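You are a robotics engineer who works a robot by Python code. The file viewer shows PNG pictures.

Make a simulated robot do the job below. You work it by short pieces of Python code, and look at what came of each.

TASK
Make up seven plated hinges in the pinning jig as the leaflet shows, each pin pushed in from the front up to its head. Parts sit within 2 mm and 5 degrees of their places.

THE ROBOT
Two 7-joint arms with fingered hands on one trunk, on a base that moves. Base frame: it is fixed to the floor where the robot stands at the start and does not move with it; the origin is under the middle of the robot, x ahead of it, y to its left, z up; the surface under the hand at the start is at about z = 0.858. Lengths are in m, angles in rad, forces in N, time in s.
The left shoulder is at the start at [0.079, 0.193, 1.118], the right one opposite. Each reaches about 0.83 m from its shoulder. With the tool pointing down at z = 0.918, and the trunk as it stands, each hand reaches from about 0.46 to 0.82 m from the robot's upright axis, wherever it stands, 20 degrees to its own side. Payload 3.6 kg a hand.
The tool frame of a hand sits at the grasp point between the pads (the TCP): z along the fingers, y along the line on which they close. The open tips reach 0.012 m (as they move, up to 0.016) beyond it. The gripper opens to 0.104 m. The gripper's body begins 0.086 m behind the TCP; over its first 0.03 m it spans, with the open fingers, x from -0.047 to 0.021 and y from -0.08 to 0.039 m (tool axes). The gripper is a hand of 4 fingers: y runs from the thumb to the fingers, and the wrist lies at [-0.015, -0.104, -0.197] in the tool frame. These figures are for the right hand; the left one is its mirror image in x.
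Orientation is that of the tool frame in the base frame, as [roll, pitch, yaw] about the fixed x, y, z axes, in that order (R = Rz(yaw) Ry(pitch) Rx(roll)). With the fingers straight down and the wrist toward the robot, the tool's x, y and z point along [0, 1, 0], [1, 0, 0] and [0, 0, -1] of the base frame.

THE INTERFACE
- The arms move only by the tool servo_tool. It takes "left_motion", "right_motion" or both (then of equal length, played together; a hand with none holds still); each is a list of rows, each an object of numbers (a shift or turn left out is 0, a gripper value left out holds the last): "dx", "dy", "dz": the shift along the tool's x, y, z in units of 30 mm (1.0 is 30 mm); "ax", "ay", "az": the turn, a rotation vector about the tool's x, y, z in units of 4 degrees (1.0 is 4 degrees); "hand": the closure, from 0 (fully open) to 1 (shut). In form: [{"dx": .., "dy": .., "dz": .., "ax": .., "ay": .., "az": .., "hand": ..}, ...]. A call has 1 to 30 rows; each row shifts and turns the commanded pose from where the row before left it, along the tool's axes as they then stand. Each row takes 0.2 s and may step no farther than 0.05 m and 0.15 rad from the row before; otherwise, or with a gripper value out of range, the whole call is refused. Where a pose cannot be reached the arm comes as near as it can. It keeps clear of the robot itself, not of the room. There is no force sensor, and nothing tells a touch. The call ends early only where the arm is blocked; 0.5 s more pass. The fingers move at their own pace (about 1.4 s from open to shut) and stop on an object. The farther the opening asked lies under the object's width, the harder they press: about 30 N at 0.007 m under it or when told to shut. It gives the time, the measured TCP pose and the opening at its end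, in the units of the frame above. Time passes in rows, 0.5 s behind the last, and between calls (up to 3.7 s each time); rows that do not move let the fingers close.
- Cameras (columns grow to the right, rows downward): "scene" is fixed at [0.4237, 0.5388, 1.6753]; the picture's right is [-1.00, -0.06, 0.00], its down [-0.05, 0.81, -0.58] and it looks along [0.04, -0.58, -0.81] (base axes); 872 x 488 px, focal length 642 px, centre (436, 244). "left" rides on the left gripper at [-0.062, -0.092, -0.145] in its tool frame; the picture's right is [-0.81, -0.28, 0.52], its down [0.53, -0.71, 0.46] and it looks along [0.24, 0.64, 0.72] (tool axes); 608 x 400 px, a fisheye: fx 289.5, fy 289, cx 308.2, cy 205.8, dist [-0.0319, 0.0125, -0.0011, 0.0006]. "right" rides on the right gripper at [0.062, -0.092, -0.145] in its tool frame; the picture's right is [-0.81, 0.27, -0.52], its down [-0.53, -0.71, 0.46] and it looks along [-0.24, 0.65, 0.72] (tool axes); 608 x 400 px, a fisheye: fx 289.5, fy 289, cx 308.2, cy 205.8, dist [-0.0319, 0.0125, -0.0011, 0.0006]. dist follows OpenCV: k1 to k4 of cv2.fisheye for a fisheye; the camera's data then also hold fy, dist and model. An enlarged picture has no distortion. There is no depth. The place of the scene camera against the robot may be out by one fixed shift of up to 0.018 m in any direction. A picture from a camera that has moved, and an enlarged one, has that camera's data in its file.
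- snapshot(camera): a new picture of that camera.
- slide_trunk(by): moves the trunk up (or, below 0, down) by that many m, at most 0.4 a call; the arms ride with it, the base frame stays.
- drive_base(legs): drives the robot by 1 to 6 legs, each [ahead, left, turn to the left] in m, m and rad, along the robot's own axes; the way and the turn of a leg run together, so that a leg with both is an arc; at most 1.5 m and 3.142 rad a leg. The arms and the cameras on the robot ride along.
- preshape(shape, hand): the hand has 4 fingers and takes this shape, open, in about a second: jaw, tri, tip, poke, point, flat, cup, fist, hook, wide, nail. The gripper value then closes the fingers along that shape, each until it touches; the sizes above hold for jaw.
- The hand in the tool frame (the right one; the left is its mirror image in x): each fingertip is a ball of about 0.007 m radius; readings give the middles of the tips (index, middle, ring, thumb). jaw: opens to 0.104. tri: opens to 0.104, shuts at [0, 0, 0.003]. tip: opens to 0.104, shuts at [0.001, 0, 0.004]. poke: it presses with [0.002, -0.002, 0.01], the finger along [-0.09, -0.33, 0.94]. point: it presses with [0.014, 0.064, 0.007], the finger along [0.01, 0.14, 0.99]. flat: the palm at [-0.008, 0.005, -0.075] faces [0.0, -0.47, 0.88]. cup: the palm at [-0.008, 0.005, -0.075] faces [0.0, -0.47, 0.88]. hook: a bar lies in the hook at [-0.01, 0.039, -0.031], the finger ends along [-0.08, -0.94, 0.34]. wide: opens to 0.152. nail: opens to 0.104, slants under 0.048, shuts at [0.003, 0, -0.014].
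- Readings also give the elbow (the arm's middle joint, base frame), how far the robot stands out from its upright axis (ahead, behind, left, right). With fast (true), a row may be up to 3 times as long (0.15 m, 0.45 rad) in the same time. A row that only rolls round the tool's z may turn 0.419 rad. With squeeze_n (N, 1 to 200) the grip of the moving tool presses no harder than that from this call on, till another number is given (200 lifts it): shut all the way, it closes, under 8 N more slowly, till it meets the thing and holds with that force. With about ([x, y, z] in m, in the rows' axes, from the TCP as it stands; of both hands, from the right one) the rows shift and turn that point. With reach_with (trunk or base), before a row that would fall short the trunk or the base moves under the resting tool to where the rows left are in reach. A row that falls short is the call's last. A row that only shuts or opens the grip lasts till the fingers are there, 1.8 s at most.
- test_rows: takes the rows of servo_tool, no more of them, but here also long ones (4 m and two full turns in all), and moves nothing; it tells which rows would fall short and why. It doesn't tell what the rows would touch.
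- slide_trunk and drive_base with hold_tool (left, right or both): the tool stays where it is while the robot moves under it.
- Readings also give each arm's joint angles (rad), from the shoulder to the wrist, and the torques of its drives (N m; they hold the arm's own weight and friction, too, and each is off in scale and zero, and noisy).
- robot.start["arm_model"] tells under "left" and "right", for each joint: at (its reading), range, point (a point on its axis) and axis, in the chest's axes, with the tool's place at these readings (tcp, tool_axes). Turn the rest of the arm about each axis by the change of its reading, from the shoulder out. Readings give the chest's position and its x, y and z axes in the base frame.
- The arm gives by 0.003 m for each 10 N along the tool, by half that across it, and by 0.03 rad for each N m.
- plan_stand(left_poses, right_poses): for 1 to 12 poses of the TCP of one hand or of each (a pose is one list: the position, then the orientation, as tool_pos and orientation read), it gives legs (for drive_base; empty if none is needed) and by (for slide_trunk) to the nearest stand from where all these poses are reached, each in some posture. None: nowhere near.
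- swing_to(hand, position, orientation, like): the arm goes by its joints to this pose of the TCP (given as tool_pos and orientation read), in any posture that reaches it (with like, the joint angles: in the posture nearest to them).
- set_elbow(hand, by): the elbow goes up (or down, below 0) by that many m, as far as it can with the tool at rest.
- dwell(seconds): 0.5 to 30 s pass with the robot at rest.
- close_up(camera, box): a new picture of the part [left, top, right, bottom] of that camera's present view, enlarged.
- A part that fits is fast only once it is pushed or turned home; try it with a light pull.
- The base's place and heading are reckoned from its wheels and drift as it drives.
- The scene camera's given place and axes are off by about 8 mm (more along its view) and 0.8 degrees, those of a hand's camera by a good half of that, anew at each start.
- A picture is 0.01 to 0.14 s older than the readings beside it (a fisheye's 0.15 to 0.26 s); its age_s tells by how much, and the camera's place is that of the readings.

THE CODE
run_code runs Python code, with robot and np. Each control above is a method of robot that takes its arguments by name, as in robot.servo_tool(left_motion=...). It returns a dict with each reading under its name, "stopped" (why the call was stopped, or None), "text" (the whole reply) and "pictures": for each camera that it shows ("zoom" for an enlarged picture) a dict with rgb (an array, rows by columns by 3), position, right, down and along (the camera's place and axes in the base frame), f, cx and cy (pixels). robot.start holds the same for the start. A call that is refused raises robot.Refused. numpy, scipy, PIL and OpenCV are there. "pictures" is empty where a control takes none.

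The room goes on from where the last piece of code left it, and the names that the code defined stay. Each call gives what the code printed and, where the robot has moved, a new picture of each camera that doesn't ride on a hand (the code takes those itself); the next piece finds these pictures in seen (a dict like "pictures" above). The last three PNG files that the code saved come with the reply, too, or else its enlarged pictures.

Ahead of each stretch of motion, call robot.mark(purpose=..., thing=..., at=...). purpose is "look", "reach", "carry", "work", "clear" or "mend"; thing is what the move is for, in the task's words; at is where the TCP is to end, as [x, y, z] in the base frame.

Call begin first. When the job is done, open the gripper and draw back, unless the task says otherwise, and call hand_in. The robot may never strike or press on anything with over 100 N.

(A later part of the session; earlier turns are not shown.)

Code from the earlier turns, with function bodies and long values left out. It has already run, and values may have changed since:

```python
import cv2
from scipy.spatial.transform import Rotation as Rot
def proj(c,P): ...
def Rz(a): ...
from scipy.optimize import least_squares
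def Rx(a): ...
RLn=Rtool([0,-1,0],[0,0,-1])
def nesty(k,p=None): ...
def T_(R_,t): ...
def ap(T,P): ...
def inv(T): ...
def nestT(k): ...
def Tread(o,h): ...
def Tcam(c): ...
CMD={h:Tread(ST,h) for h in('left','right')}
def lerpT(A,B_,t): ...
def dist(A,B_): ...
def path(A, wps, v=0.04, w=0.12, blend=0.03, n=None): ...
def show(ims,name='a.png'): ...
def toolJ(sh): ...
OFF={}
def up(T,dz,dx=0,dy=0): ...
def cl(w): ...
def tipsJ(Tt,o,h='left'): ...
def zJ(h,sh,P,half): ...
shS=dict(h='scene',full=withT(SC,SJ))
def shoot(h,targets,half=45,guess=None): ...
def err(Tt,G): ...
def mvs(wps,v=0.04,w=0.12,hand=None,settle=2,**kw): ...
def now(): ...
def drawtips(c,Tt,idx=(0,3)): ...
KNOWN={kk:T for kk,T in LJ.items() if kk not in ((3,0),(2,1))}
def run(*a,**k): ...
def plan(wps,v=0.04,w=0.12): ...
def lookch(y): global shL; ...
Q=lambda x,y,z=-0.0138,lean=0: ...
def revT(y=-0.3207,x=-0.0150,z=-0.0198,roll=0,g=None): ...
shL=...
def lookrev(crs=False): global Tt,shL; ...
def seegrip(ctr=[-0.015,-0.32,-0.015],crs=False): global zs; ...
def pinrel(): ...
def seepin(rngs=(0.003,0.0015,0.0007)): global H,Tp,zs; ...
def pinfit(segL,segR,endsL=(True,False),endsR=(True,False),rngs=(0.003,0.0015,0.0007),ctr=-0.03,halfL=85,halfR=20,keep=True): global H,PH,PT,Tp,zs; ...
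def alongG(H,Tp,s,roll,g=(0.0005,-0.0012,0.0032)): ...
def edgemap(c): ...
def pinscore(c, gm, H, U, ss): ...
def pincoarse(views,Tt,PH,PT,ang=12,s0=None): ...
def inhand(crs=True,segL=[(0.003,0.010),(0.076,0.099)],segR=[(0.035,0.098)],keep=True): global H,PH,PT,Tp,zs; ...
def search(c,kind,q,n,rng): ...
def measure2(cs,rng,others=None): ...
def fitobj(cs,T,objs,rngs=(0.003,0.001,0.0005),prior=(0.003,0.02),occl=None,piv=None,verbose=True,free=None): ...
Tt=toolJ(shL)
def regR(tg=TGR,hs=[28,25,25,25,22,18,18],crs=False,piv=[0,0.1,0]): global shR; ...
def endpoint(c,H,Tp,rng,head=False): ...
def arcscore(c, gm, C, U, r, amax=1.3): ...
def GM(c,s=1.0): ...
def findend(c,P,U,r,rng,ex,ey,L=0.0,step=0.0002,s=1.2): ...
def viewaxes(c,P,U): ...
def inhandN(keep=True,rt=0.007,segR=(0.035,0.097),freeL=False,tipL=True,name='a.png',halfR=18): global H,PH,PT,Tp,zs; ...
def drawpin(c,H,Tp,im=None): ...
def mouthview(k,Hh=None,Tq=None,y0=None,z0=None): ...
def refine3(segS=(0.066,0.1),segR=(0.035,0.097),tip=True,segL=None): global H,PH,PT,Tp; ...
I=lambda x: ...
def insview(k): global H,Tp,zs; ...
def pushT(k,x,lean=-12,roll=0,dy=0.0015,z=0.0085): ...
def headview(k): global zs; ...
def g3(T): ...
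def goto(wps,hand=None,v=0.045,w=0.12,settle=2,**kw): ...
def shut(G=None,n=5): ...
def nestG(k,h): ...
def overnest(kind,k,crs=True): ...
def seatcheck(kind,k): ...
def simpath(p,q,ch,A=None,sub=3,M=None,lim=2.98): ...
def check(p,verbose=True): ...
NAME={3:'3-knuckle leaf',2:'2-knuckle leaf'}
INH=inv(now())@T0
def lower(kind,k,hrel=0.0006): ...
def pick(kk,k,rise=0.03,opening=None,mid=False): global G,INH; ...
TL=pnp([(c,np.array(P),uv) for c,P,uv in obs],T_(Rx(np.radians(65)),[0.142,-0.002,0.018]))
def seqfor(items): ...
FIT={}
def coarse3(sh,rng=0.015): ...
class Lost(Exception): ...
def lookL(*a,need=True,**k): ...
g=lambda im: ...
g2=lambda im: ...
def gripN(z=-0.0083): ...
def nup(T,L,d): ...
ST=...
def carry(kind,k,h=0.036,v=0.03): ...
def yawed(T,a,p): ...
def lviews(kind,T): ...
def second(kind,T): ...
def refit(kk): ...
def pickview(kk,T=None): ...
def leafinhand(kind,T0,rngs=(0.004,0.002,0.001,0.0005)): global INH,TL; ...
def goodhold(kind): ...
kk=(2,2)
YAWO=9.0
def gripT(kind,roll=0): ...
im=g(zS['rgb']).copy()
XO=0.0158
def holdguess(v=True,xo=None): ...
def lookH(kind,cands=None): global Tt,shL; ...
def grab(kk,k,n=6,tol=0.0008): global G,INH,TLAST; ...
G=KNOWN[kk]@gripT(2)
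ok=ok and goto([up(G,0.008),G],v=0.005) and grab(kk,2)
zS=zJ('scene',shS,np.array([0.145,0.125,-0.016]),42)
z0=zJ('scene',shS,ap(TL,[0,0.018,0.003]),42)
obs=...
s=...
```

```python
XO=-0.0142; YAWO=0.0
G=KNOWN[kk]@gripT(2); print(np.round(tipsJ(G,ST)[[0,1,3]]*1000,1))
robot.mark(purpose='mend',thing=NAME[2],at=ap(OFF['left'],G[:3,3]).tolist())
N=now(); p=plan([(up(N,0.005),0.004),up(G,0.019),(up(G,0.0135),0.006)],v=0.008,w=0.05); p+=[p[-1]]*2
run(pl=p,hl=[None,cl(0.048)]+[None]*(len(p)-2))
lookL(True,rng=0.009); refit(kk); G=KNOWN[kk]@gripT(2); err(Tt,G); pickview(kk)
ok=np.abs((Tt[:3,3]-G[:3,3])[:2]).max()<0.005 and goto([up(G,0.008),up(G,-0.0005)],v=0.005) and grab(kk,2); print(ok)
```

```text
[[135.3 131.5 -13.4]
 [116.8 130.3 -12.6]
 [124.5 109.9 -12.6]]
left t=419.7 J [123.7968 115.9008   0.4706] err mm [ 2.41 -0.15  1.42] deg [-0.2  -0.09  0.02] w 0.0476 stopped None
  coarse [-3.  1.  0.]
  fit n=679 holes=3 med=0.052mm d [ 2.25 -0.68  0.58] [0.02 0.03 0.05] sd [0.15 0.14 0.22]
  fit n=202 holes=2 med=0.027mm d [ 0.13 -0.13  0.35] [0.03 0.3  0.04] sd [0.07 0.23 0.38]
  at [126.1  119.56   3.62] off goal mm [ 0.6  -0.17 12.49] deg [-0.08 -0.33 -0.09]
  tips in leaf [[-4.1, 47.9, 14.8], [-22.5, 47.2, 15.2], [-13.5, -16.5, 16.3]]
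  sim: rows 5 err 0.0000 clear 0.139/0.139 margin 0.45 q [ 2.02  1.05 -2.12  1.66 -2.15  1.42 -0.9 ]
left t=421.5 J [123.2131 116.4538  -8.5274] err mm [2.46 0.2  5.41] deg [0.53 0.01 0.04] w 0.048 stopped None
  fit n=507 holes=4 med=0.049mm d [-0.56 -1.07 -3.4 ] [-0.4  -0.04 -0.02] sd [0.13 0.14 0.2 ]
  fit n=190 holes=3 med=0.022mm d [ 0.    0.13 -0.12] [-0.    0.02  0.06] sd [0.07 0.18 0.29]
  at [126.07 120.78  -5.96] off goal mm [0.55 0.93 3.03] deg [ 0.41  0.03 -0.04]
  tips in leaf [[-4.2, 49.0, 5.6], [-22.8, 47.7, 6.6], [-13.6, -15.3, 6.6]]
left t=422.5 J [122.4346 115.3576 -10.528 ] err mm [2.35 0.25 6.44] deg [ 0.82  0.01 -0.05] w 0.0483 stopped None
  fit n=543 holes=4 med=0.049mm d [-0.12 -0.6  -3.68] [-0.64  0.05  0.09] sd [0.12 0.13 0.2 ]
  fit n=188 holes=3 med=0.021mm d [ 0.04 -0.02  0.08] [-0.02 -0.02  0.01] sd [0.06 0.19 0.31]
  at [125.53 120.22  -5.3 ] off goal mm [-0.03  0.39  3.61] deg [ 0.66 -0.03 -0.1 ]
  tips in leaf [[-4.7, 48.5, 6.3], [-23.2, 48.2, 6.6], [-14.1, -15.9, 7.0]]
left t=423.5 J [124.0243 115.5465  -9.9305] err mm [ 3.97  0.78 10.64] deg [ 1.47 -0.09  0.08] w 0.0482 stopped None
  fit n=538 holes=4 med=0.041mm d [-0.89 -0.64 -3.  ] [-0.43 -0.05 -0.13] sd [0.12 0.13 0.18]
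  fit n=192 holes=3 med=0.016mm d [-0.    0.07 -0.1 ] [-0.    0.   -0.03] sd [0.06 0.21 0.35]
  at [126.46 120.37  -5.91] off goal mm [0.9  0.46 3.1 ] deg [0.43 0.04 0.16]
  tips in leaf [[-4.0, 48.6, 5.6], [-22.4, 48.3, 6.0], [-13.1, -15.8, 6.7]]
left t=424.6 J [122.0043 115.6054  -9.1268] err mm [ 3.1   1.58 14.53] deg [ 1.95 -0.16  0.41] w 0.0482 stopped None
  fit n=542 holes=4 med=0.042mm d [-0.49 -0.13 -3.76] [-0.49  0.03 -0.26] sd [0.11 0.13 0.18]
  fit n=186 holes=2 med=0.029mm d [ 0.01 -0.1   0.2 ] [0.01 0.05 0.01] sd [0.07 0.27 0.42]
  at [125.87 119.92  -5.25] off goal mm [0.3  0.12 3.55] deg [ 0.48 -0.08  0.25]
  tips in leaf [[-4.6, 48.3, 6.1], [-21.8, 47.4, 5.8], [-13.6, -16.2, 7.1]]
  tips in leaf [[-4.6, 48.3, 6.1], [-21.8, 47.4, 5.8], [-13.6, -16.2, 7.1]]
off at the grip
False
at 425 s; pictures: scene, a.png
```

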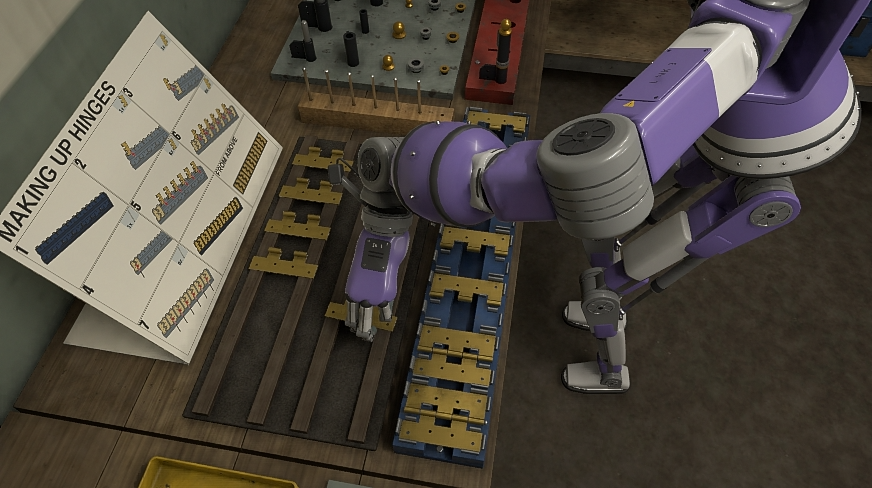

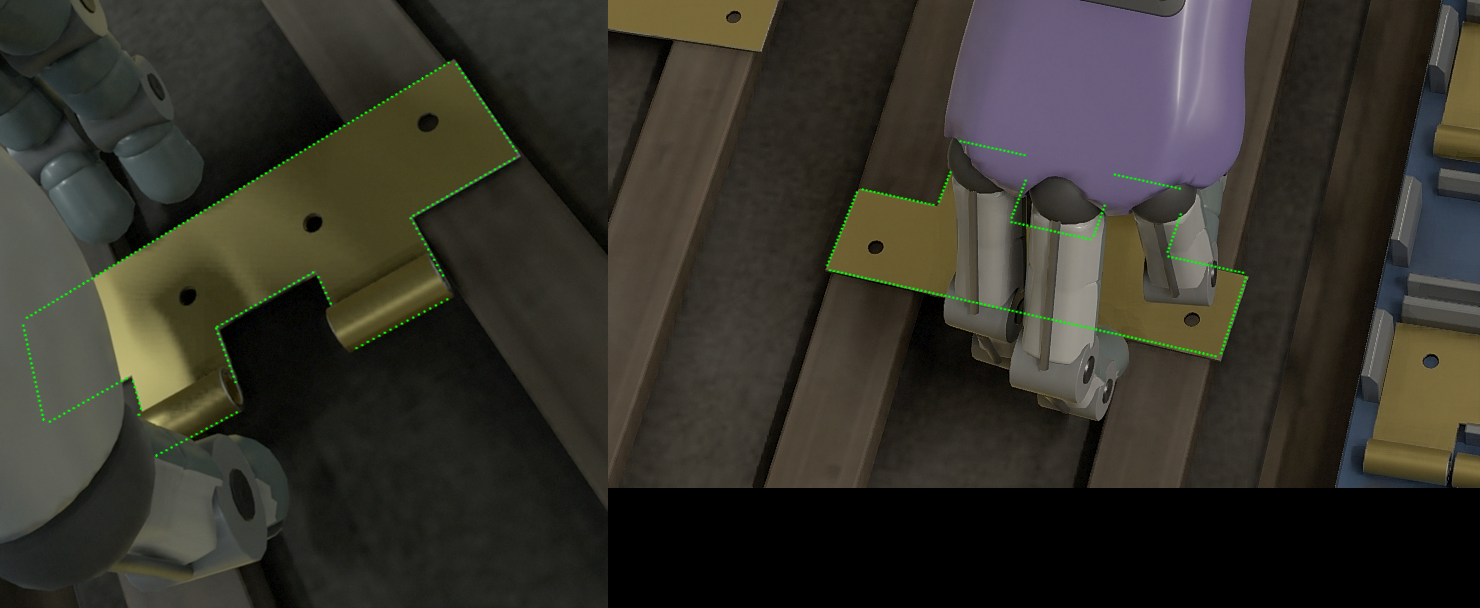

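```python
Tm=Tread(ST,'left'); Tc=T_(np.eye(3),[0,0,0.002])@Tm
p=path(CMD['left'],[Tc],0.008,0.05); run(pl=p+[p[-1]])
OFF['left']=Tread(ST,'left')@inv(up(Tt,0.002))
lookL(True,rng=0.006); refit(kk); G=KNOWN[kk]@gripT(2); err(Tt,G)
z=lviews(2,KNOWN[kk])[0]; im=drawtips(z,Tt)
for x in (0.114,):
    for y in np.arange(0.06,0.18,0.004): q=proj(z,np.array([x,y,-0.016])); cv2.circle(im,(int(q[0]),int(q[1])),2,(0,255,0),-1)
zs_=zJ('scene',shS,np.array([0.125,0.14,-0.01]),25); im2=drawtips(zs_,Tt)
for y in np.arange(0.06,0.18,0.004): q=proj(zs_,np.array([0.114,y,-0.016])); cv2.circle(im2,(int(q[0]),int(q[1])),2,(0,255,0),-1)
show([im,im2]); print(np.round(tipsJ(Tt,ST)*1000,1))
```

```text
left t=426.0 J [121.8419 114.4726  -6.4286] err mm [-0.3 -1.1  0.7] deg [ 0.11 -0.02 -0.12] w 0.0486 stopped None
  coarse [-1.  4. -4.]
  fit n=600 holes=4 med=0.049mm d [ 1.07 -1.91  1.96] [-0.5  -0.2   0.17] sd [0.12 0.14 0.19]
  fit n=193 holes=3 med=0.035mm d [-0.05  0.13 -0.17] [0.01 0.02 0.03] sd [0.07 0.24 0.4 ]
  at [125.97 118.94  -1.94] off goal mm [ 0.44 -0.99  7.03] deg [0.86 0.1  0.15]
[[137.7 150.   -5.7]
 [120.  152.7  -6.8]
 [100.8 113.8  54.3]
 [123.8  86.4  -5.1]]
at 426 s; pictures: scene, a.png
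```

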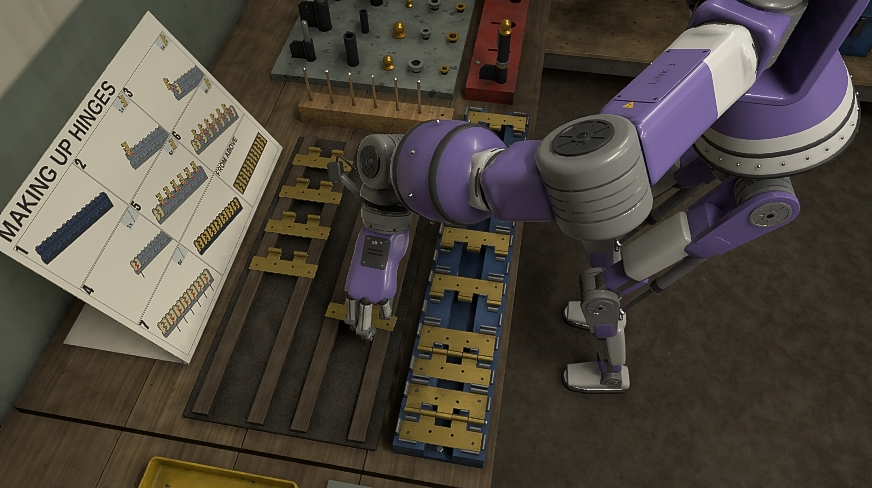

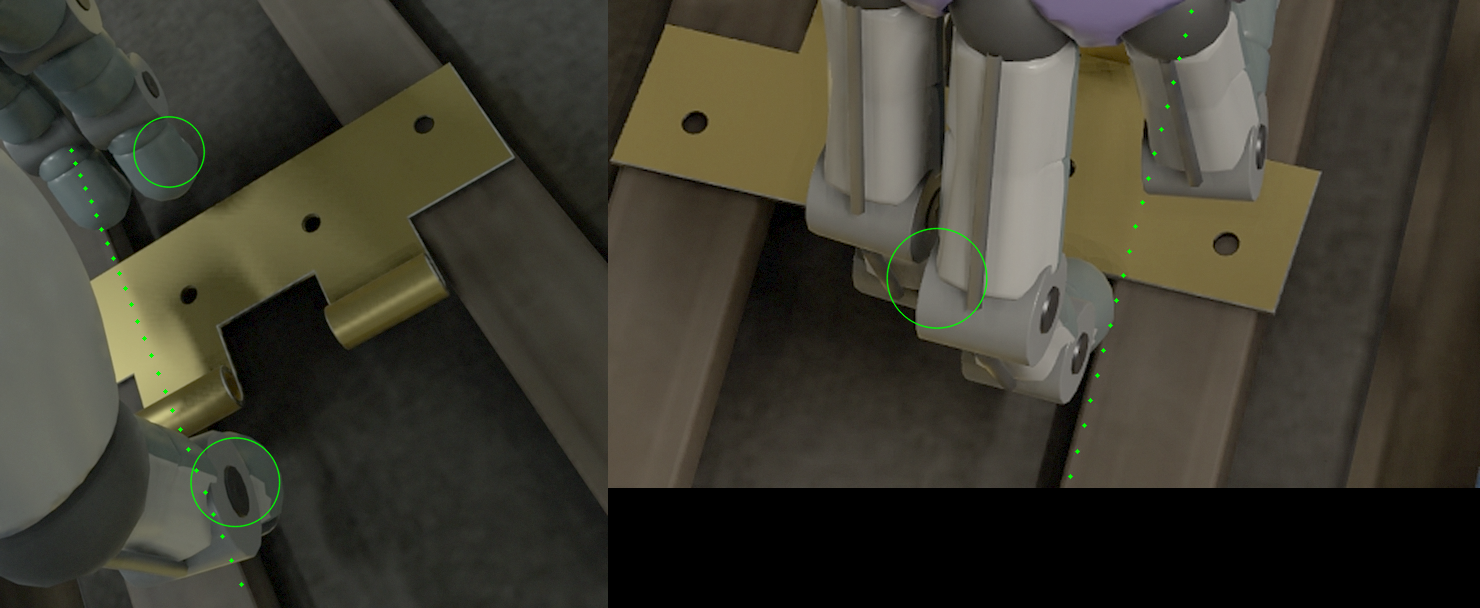

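```python
XO=-0.0123
def give(): return (Tread(ST,'left')[:3,3]-CMD['left'][:3,3])
def down(kk):
    G=KNOWN[kk]@gripT(2); s=0.0025
    return goto([up(G,0.0075,s),up(G,0.001,s),(up(G,-0.0004),0.003)],v=0.005)
def grab(kk,k,n=6,tol=0.0007,lift=True):
    global G,INH,TLAST
    kind=kk[0]
    for it in range(3):
        lookL(); refit(kk); G=KNOWN[kk]@gripT(kind); err(Tt,G); d=Tt[:3,3]-G[:3,3]; print('  tips in leaf',np.round(ap(inv(KNOWN[kk]),tipsJ(Tt,ST))[[0,1,3]]*1000,1).tolist())
        good=-0.0015<d[2]<tol and -0.0025<d[0]<0.0009 and abs(d[1])<0.0022 and dist(Tt,G)[1]<0.02
        if good: break
        if np.abs(d).max()>0.004 or it==2 or np.abs(give()).max()>0.0042: pickview(kk); print('off at the grip',give()); return False
        mvs([G],v=0.003,w=0.04,settle=1)
    run(pl=[CMD['left']]*5,hl=[1.0]+[None]*4,squeeze_n=n); TLAST=T0=KNOWN.pop(kk); INH=inv(Tt)@T0
    lookH(kind); xo=ap(inv(TL),tipsJ(Tt,ST))[3,0]
    if not 0.032<ST['left_grip_width']<0.042 or abs(xo)<0.0092: KNOWN[kk]=TL; print('bad grip'); return False
    return lift2(k) if lift else True
def lift2(k):
    robot.mark(purpose='carry',thing=NAME[2],at=ap(OFF['left'],(nestT(k)@inv(INH))[:3,3]).tolist())
    mvs([up(now(),0.014,0.001)],v=0.005,settle=2); lookH(2,[inv(holdguess(True)),INH])
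    low=ap(TL,[[sx*0.05,y,0] for sx in(-1,1) for y in(0,0.0364)])[:,2].min()
    d,a=dist(inv(INH),holdguess(True)); print('  held: off %.1f mm %.1f deg, lowest corner %.1f over battens'%(d*1000,np.degrees(a),(low+0.016)*1000))
    return goodhold(2) and d<0.006 and a<0.2 and low>-0.0135
ok=down(kk) and grab(kk,2,lift=False); print(ok)
```

```text
sim: rows 5 err 0.0000 clear 0.139/0.139 margin 0.46 q [ 2.01  1.05 -2.11  1.65 -2.15  1.42 -0.9 ]
left t=427.5 J [124.7187 116.441  -12.7301] err mm [ 1.23 -0.13  1.84] deg [ 0.2  -0.1  -0.01] w 0.0483 stopped None
  fit n=484 holes=4 med=0.041mm d [-0.35 -0.67  0.62] [ 0.06  0.14 -0.11] sd [0.09 0.11 0.17]
  fit n=175 holes=3 med=0.015mm d [-0.    0.11 -0.14] [ 0.02 -0.01  0.02] sd [0.06 0.2  0.31]
  at [127.78 120.46  -9.99] off goal mm [ 0.35  0.57 -0.87] deg [-0.09 -0.13  0.09]
  tips in leaf [[-2.5, 48.7, 1.4], [-20.6, 48.1, 1.8], [-11.7, -15.7, 3.0]]
left t=429.3 J [124.6196 116.4289 -12.63  ] err mm [ 1.13 -0.13  1.94] deg [ 0.26 -0.11 -0.13] w 0.0363 stopped None
  fit n=174 holes=3 med=0.019mm d [-0.    0.01  0.02] [-0.04  0.05  0.01] sd [0.08 0.19 0.28]
  tool in leaf [-12.02  18.63   5.53] [-1.53  0.   -0.54] tips [[-4.1, 43.1, 1.2], [-20.1, 43.7, 0.3], [-12.5, -8.4, 3.0]]
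  w 0.0363
True
at 429 s; pictures: scene, a.png
```

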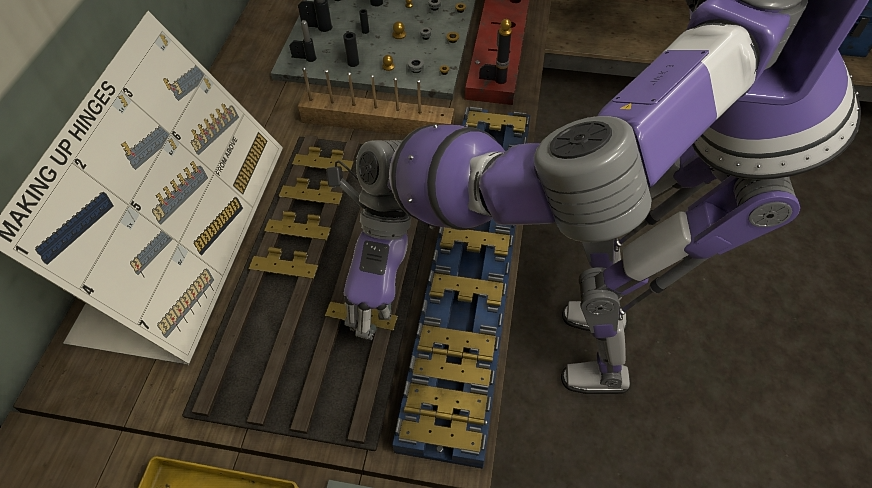

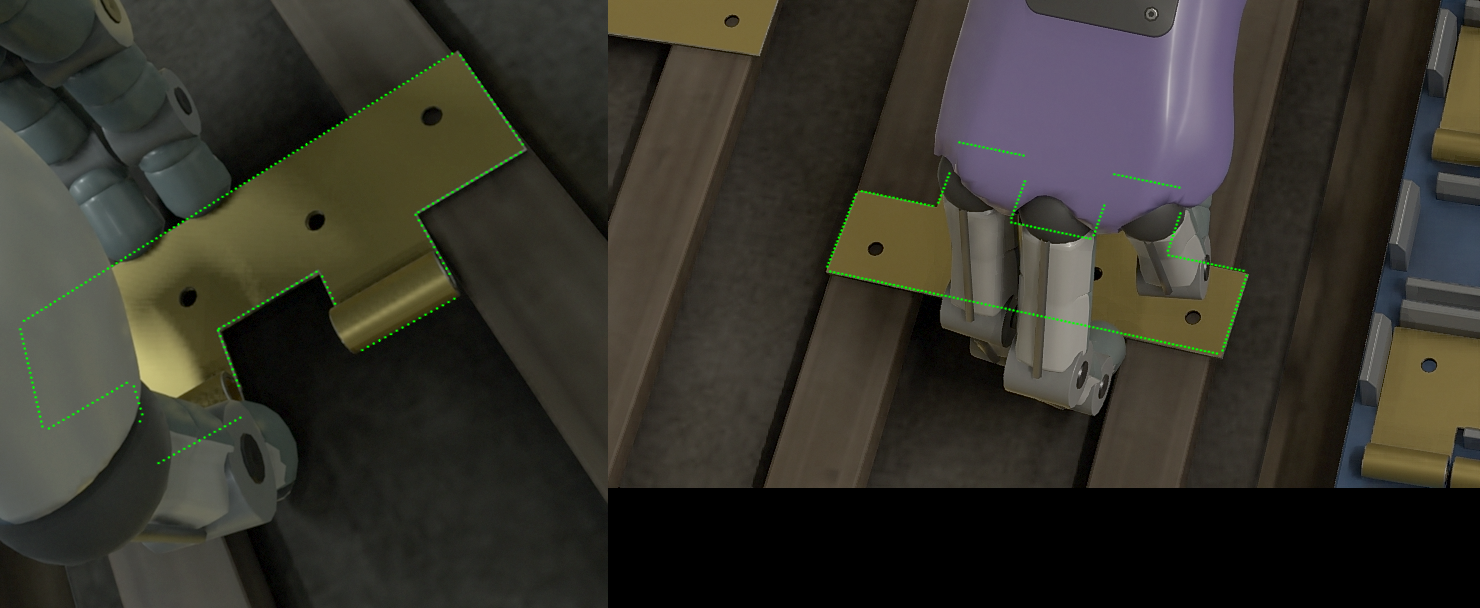

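```python
ok=lift2(2); print(ok)
```

```text
left t=430.8 J [126.2003 117.6989   0.4696] err mm [1.85 1.02 1.04] deg [ 0.1  -0.03 -0.01] w 0.0325 stopped None
  fit n=179 holes=3 med=0.039mm d [-0.   -0.02  0.03] [-0.16 -0.02 -0.04] sd [0.08 0.25 0.29]
  tool in leaf [-11.9   15.13   7.97] [ 7.09 -0.12 -1.2 ] tips [[-3.7, 36.9, 7.0], [-20.3, 39.6, 6.5], [-11.0, -8.8, 2.1]]
  w 0.0325
  held: off 0.5 mm 1.3 deg, lowest corner 8.7 over battens
  holes 3 width 0.0325
True
at 431 s; pictures: scene, a.png
```

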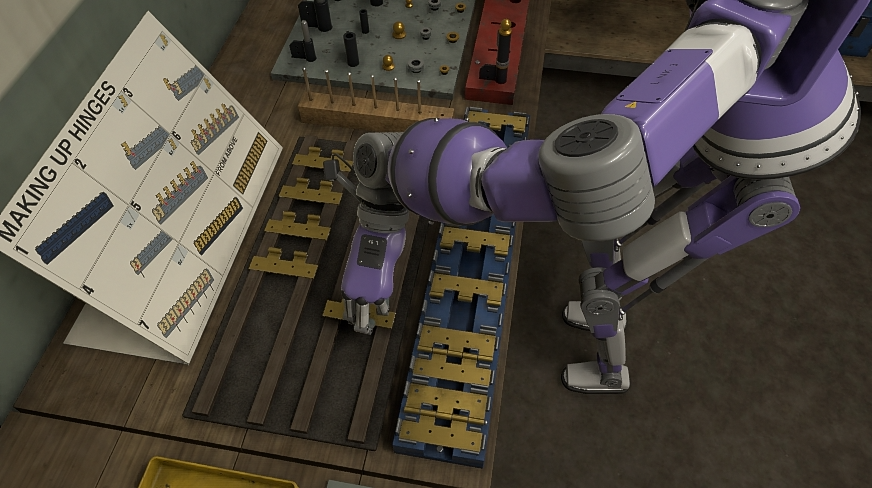

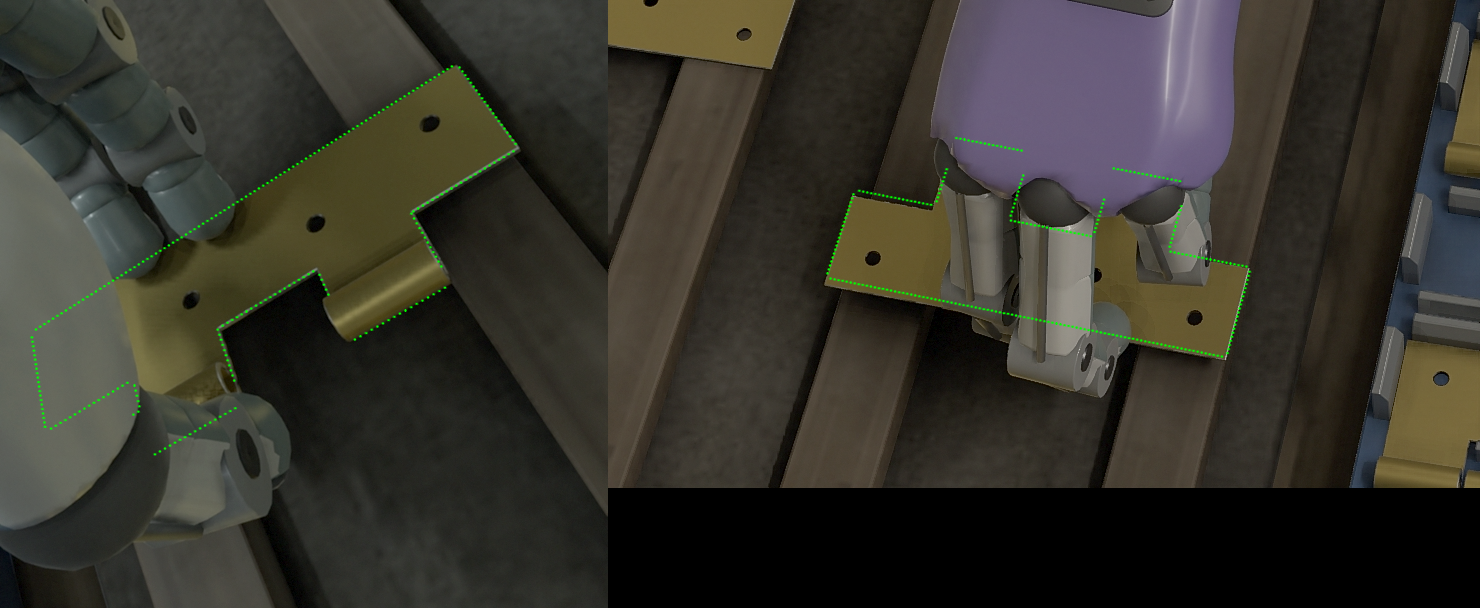

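```python
def carry(kind,k,h=0.030,v=0.018):
    N=now(); L=N@INH; E=nestG(k,h); f=np.clip((L[0,3]-0.125)/L[0,3],0.08,0.6)
    M=lerpT(up(N,h-L[2,3]),E,f)
    if not goto([(up(N,0.005),0.008),(M,v*0.9),up(E,-0.003,0.012),(up(nestG(k,0.018),0,-0.003),0.012)],v=v): return False
    if ST['left_grip_width']<0.02: print('LEAF LOST'); return False
    overnest(kind,k); d=TL[:3,3]-nestT(k)[:3,3]; return FIT['holes']>=2 and np.abs(d[:2]).max()<0.012 and d[2]>0.012 and dist(TL,nestT(k))[1]<0.15
ok=carry(2,2); print(ok,ST['left_grip_width'])
```

```text
sim: rows 12 err 0.0001 clear 0.154/0.154 margin 0.21 q [ 2.08  1.35 -2.19  2.26 -2.36  1.79 -0.62]
left t=433.7 J [-19.356   97.129   20.4919] err mm [-0.08  0.83 -1.01] deg [-0.12  0.1   0.11] w 0.0324 stopped None
  coarse [-3. -0.  4.]
  fit n=1198 holes=12 med=0.071mm d [ 0.13 -0.14 -2.67] [ 0.63 -0.27 -0.07] sd [0.04 0.05 0.12]
  fit n=112 holes=2 med=0.015mm d [-0.12  0.24 -0.37] [-1.66  0.48  0.37] sd [0.1  0.28 0.29]
  tool in leaf [-11.87  14.72   8.16] [ 8.75 -0.6  -1.54] tips [[-3.6, 36.4, 7.9], [-20.1, 39.3, 7.3], [-11.1, -9.0, 1.6]]
  at [-0.05 85.78 16.82] off goal mm [-0.05  0.58 16.82] deg [-2.29  0.76  0.44]
True 0.0324
at 434 s; pictures: scene, a.png
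```

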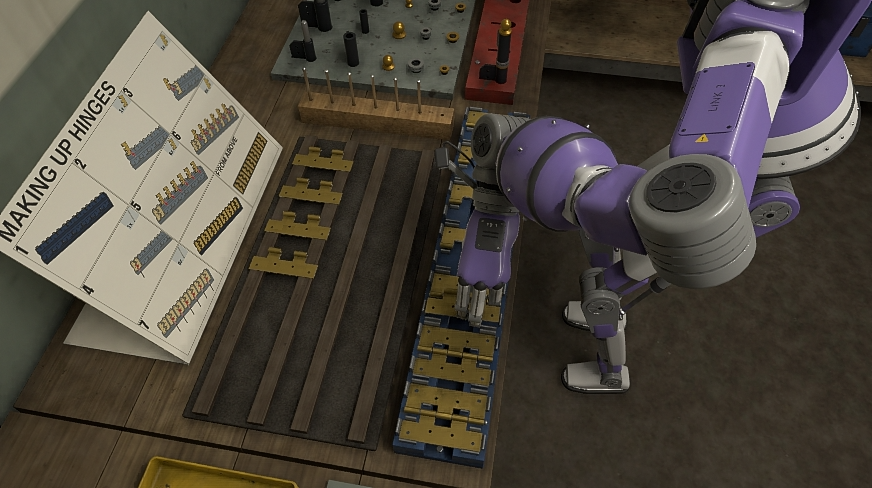

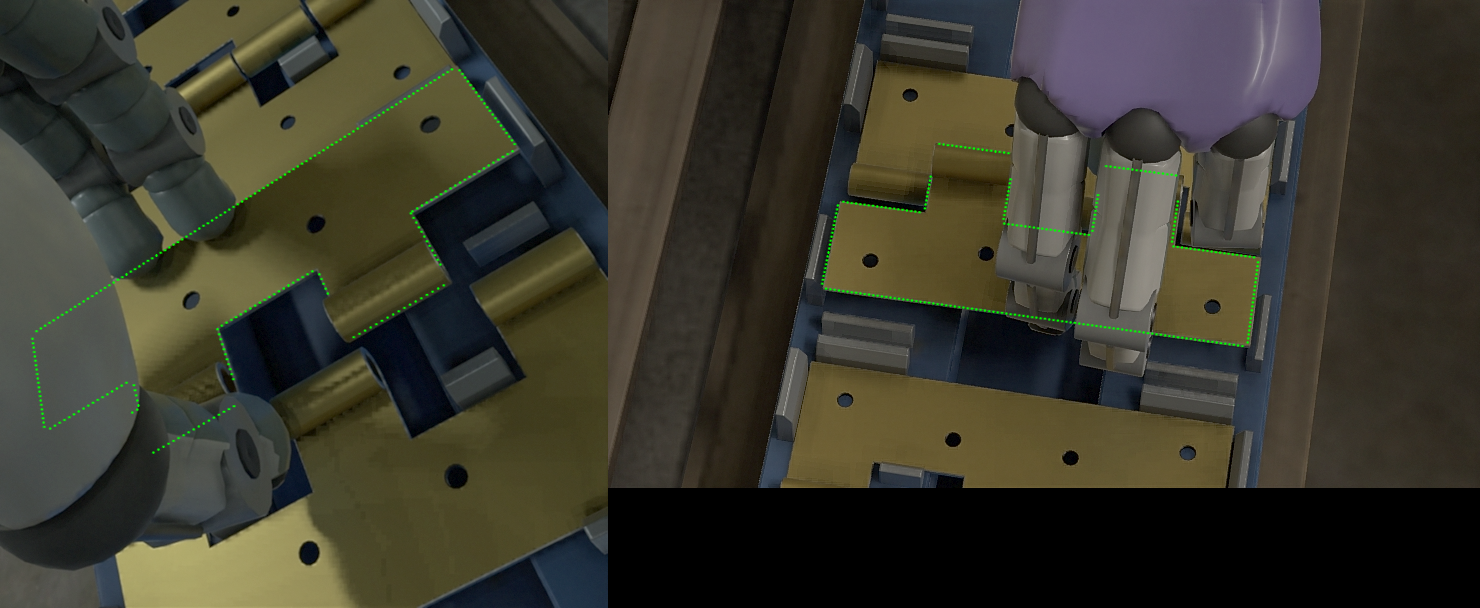

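```python
def nestR(k,h,roll=-3.5,dx=0,dy=0): return T_(Rx(np.radians(roll)),[dx,nesty(k)+dy,h])@inv(INH)
def lower2(k):
    mvs([nestR(k,0.0155,dx=-0.001),nestR(k,0.0105,dx=-0.0006)],v=0.004,settle=2); overnest(2,k,False)
    d=TL[:3,3]-nestT(k)[:3,3]; a=Rot.from_matrix(TL[:3,:3]).as_rotvec()
    if np.abs(d[:2]).max()>0.0028 or np.abs(a[1:]).max()>0.04 or abs(a[0])>0.12: print('off over the nest'); return False
    mvs([nestR(k,0.0072,dx=-0.0002)],v=0.002,settle=1); overnest(2,k,False); d=TL[:3,3]-nestT(k)[:3,3]
    return np.abs(d[:2]).max()<0.0016
def letgo(k):
    robot.mark(purpose='clear',thing=NAME[2],at=ap(OFF['left'],up(now(),0.03)[:3,3]).tolist())
    run(pl=[CMD['left']]*2,hl=[cl(0.046),None]); return seatcheck(2,k)
ok=lower2(2); print(ok,give())
```

```text
left t=435.0 J [-17.8532  96.3086  17.0877] err mm [1.84 0.06 2.39] deg [-0.01  0.13  0.13] w 0.0324 stopped None
  fit n=1149 holes=11 med=0.063mm d [-0.48  0.3  -2.27] [-0.23 -0.03  0.1 ] sd [0.03 0.05 0.11]
  fit n=123 holes=3 med=0.019mm d [-0.04  0.13 -0.13] [0.13 0.1  0.04] sd [0.09 0.28 0.29]
  tool in leaf [-11.85  14.61   8.27] [ 8.62 -0.71 -1.57] tips [[-3.5, 36.3, 7.9], [-20.0, 39.2, 7.3], [-11.0, -9.1, 1.8]]
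  at [-0.14 84.96 12.59] off goal mm [-0.14 -0.23 12.59] deg [-3.14  0.14 -0.06]
left t=436.3 J [-20.7274  96.6824  10.9935] err mm [-0.94  0.48  1.81] deg [-0.16  0.25 -0.  ] w 0.0324 stopped None
  fit n=1076 holes=12 med=0.059mm d [-0.15  0.83 -0.71] [0.1  0.02 0.03] sd [0.03 0.05 0.1 ]
  fit n=124 holes=3 med=0.020mm d [-0.02  0.05 -0.06] [-0.1   0.    0.07] sd [0.1  0.3  0.31]
  tool in leaf [-11.83  14.56   8.33] [ 8.72 -0.72 -1.64] tips [[-3.5, 36.2, 8.0], [-20.0, 39.1, 7.4], [-12.0, -8.8, 1.8]]
  at [-0.06 84.42  7.87] off goal mm [-0.06 -0.77  7.87] deg [-3.7  -0.01  0.04]
True [-0.0009  0.0005  0.0018]
at 436 s; pictures: scene, a.png
```

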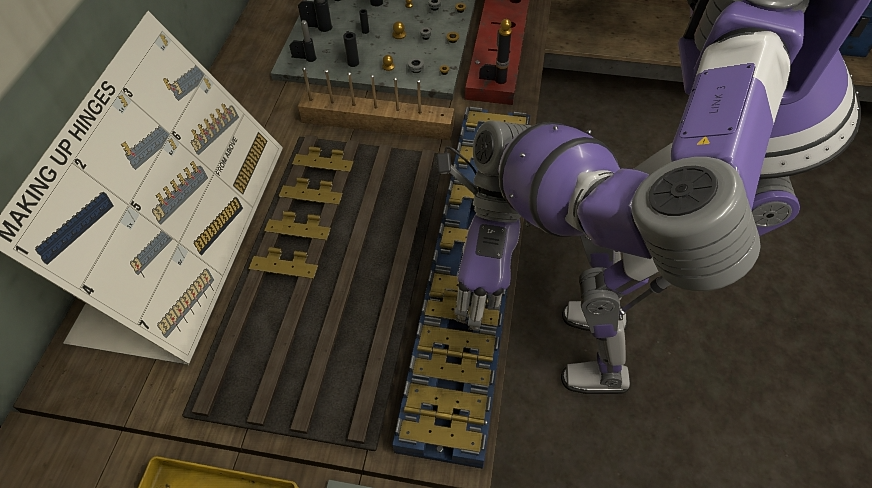

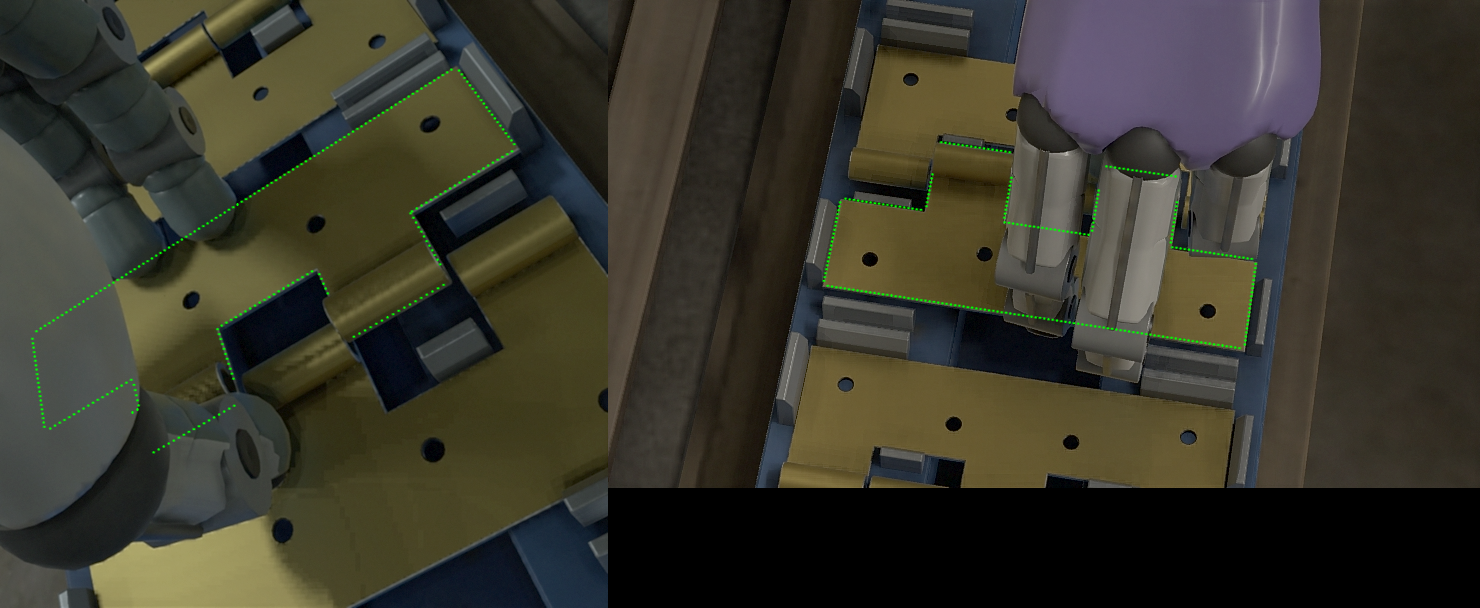

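```python
def letgo(k,adj=True):
    p=plan([nestR(k,0.0062,dy=0.0002)],v=0.002) if adj else []
    robot.mark(purpose='clear',thing=NAME[2],at=ap(OFF['left'],up(now(),0.03)[:3,3]).tolist())
    last=p[-1] if p else CMD['left']
    run(pl=p+[last]*3,hl=[None]*(len(p)+1)+[cl(0.046),None]); return seatcheck(2,k)
print(letgo(2))
```

```text
left t=438.4 J [-18.974   97.1921  11.9913] err mm [ 0.67 -0.16  4.42] deg [-0.03  0.1   0.1 ] w 0.0484 stopped None
  fit n=1116 holes=11 med=0.065mm d [-0.35 -0.27 -1.71] [-0.12  0.1  -0.09] sd [0.03 0.05 0.11]
  fit n=94 holes=3 med=0.022mm d [ 0.03 -0.19 -0.02] [-0.54  0.46  0.22] sd [0.06 0.24 0.3 ]
  tool in leaf [-11.7   15.55  15.24] [ 5.89 -1.33 -1.72] tips [[-1.8, 45.6, 13.4], [-19.5, 46.5, 14.0], [-13.2, -17.0, 8.8]]
  at [ 0.1  85.01  0.16] off goal mm [ 0.1  -0.18  0.16] deg [-0.54  0.46  0.22]
  seated
True
at 438 s; pictures: scene, a.png
```

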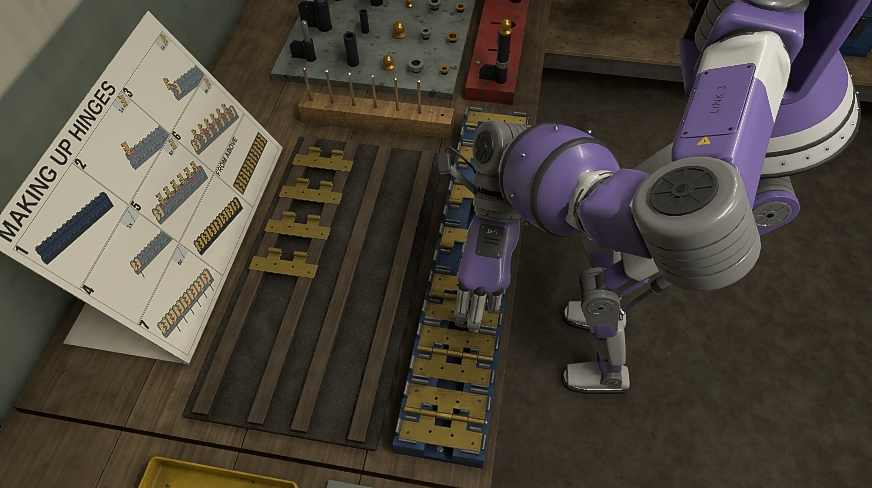

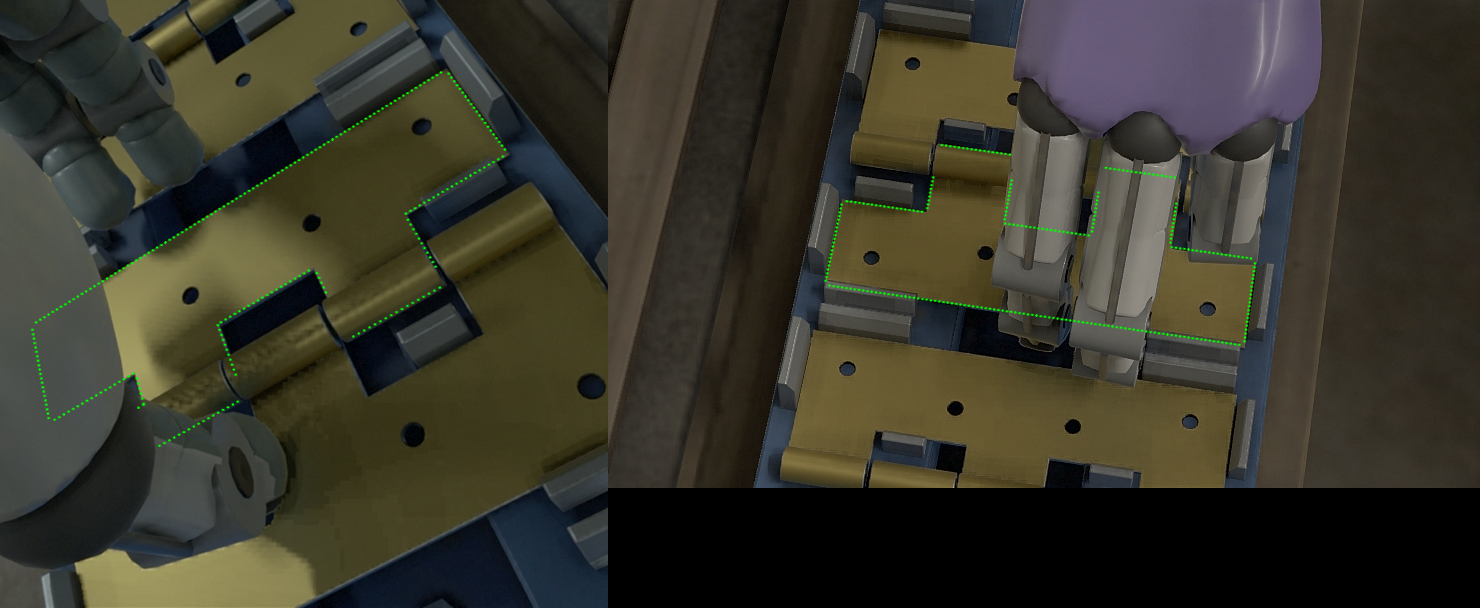

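```python
zS=zJ('scene',shS,np.array([0.274,0.06,-0.016]),42); im=g(zS['rgb']).copy()
for x in (0.2475,0.3005):
    for y in np.arange(-0.04,0.16,0.005): q=proj(zS,np.array([x,y,-0.016])); cv2.circle(im,(int(q[0]),int(q[1])),1,(0,255,0),-1)
show([im],'b.png')
def pick2(kk,k,rise=0.03):
    global G
    G=KNOWN[kk]@gripT(2); N=now()
    robot.mark(purpose='reach',thing=NAME[2],at=ap(OFF['left'],G[:3,3]).tolist())
    wps=[(up(N,rise*0.6),0.012),up(N,rise+0.008,0.015),up(G,0.045,-0.015),(up(G,0.019,0.002),0.018)]
    p=plan(wps,0.045,0.12)
    if not check(p): print('CHECK FAILED'); return False
    p+=[p[-1]]*2; hl=[None]*len(p)
    if abs(ST['left_grip_width']-0.048)>0.003: hl[3]=cl(0.048)
    run(pl=p,hl=hl)
    if ST['stopped']: return False
    lookL(True); refit(kk); G=KNOWN[kk]@gripT(2); err(Tt,G); pickview(kk)
    return np.abs((Tt[:3,3]-G[:3,3])[:2]).max()<0.013
kk=(2,3); ok=pick2(kk,3); print(ok)
```

```text
sim: rows 11 err 0.0002 clear 0.158/0.158 margin 0.22 q [ 1.89  0.56 -1.94  0.96 -1.98  1.46 -1.09]
left t=441.1 J [259.9901  53.3303   0.2122] err mm [ 4.29 -1.03 -2.2 ] deg [-0.15 -0.03 -0.17] w 0.0464 stopped None
  coarse [ 2. -1.  1.]
  fit n=484 holes=6 med=0.028mm d [ 2.81 -1.34  2.06] [0.01 0.05 0.06] sd [0.07 0.06 0.16]
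  fit n=215 holes=3 med=0.026mm d [ 0.06 -0.07  0.15] [-0.01  0.06 -0.08] sd [0.05 0.16 0.27]
  at [258.93  59.56   6.45] off goal mm [-2.87  2.39 15.77] deg [ 0.   -0.11  0.02]
  tips in leaf [[-6.3, 48.6, 16.8], [-24.0, 49.0, 17.7], [-14.8, -12.8, 19.9]]
True
at 441 s; pictures: scene, b.png, a.png
```

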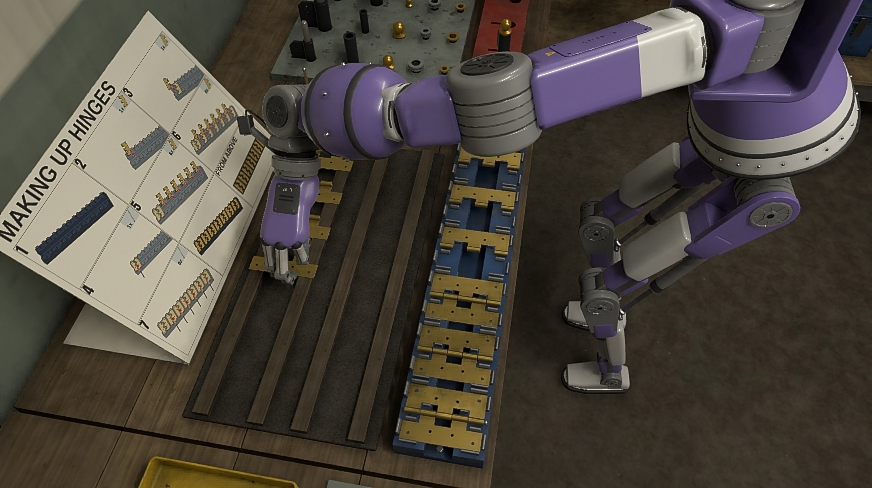

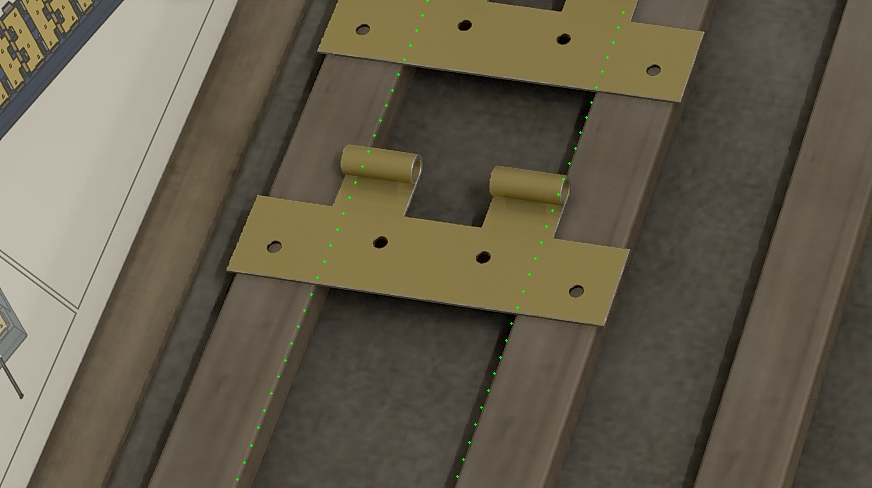

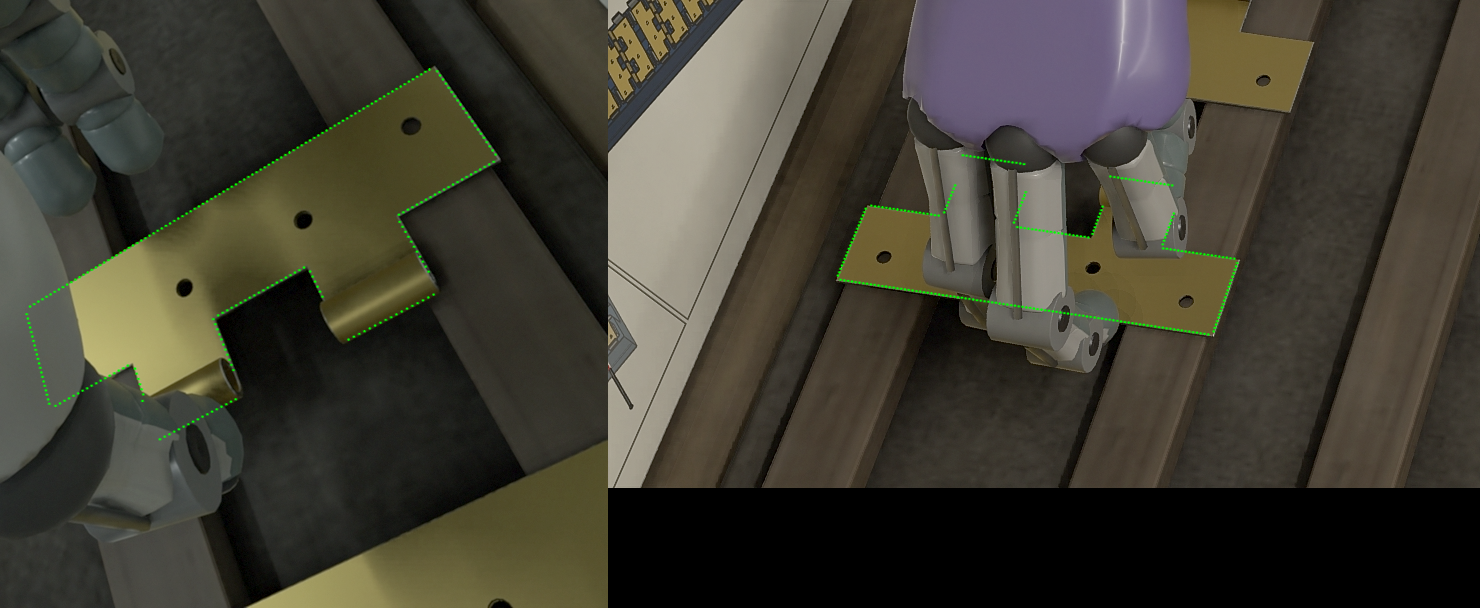

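```python
XO=-0.0121
ok=down(kk) and grab(kk,3); print(ok)
if ok: ok=carry(2,3,v=0.022); print(ok)
```

```text
sim: rows 6 err 0.0000 clear 0.137/0.137 margin 0.57 q [ 1.87  0.52 -1.98  0.9  -1.95  1.41 -1.09]
left t=443.1 J [261.0354  51.1644 -12.1937] err mm [ 2.26 -0.62  1.57] deg [ 0.29 -0.25 -0.09] w 0.0457 stopped None
  fit n=360 holes=7 med=0.018mm d [ 1.12 -0.18 -1.73] [-0.47  0.27  0.06] sd [0.07 0.05 0.14]
  fit n=186 holes=3 med=0.016mm d [-0.04  0.07 -0.08] [-0.02  0.08  0.03] sd [0.06 0.17 0.27]
  at [260.87  57.35  -8.  ] off goal mm [-1.1   0.11  1.39] deg [ 0.48 -0.35 -0.1 ]
  tips in leaf [[-4.2, 46.4, 2.7], [-21.4, 45.7, 3.5], [-12.8, -15.1, 5.2]]
left t=443.8 J [260.9832  50.7557 -12.3943] err mm [ 1.09 -0.78  2.77] deg [ 0.27 -0.19 -0.3 ] w 0.046 stopped None
  fit n=363 holes=7 med=0.018mm d [ 0.68 -0.47 -1.53] [-0.13  0.16  0.25] sd [0.07 0.05 0.14]
  fit n=169 holes=3 med=0.020mm d [-0.01 -0.01  0.02] [-0.01  0.04  0.03] sd [0.06 0.18 0.28]
  at [261.29  57.71  -7.86] off goal mm [-0.68  0.48  1.5 ] deg [ 0.14 -0.2  -0.28]
  tips in leaf [[-3.7, 46.7, 2.6], [-22.1, 47.5, 4.1], [-12.5, -14.7, 5.5]]
left t=444.7 J [260.7725  49.9338 -16.7955] err mm [ 0.18 -1.01 -0.14] deg [ 0.03 -0.02 -0.01] w 0.046 stopped None
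  fit n=340 holes=7 med=0.016mm d [-0.65  0.19  2.42] [-0.15 -0.36  0.01] sd [0.08 0.05 0.14]
  fit n=184 holes=3 med=0.018mm d [-0.01  0.07 -0.04] [0.03 0.02 0.02] sd [0.06 0.17 0.27]
  at [262.6   57.04 -11.79] off goal mm [ 0.64 -0.25 -2.39] deg [ 0.12  0.34 -0.03]
  tips in leaf [[-2.6, 46.0, -1.3], [-20.5, 47.9, -0.2], [-11.1, -15.5, 1.6]]
  tips in leaf [[-2.6, 46.0, -1.3], [-20.5, 47.9, -0.2], [-11.1, -15.5, 1.6]]
off at the grip [ 0.0002 -0.001  -0.0001]
False
at 445 s; pictures: scene, a.png
```

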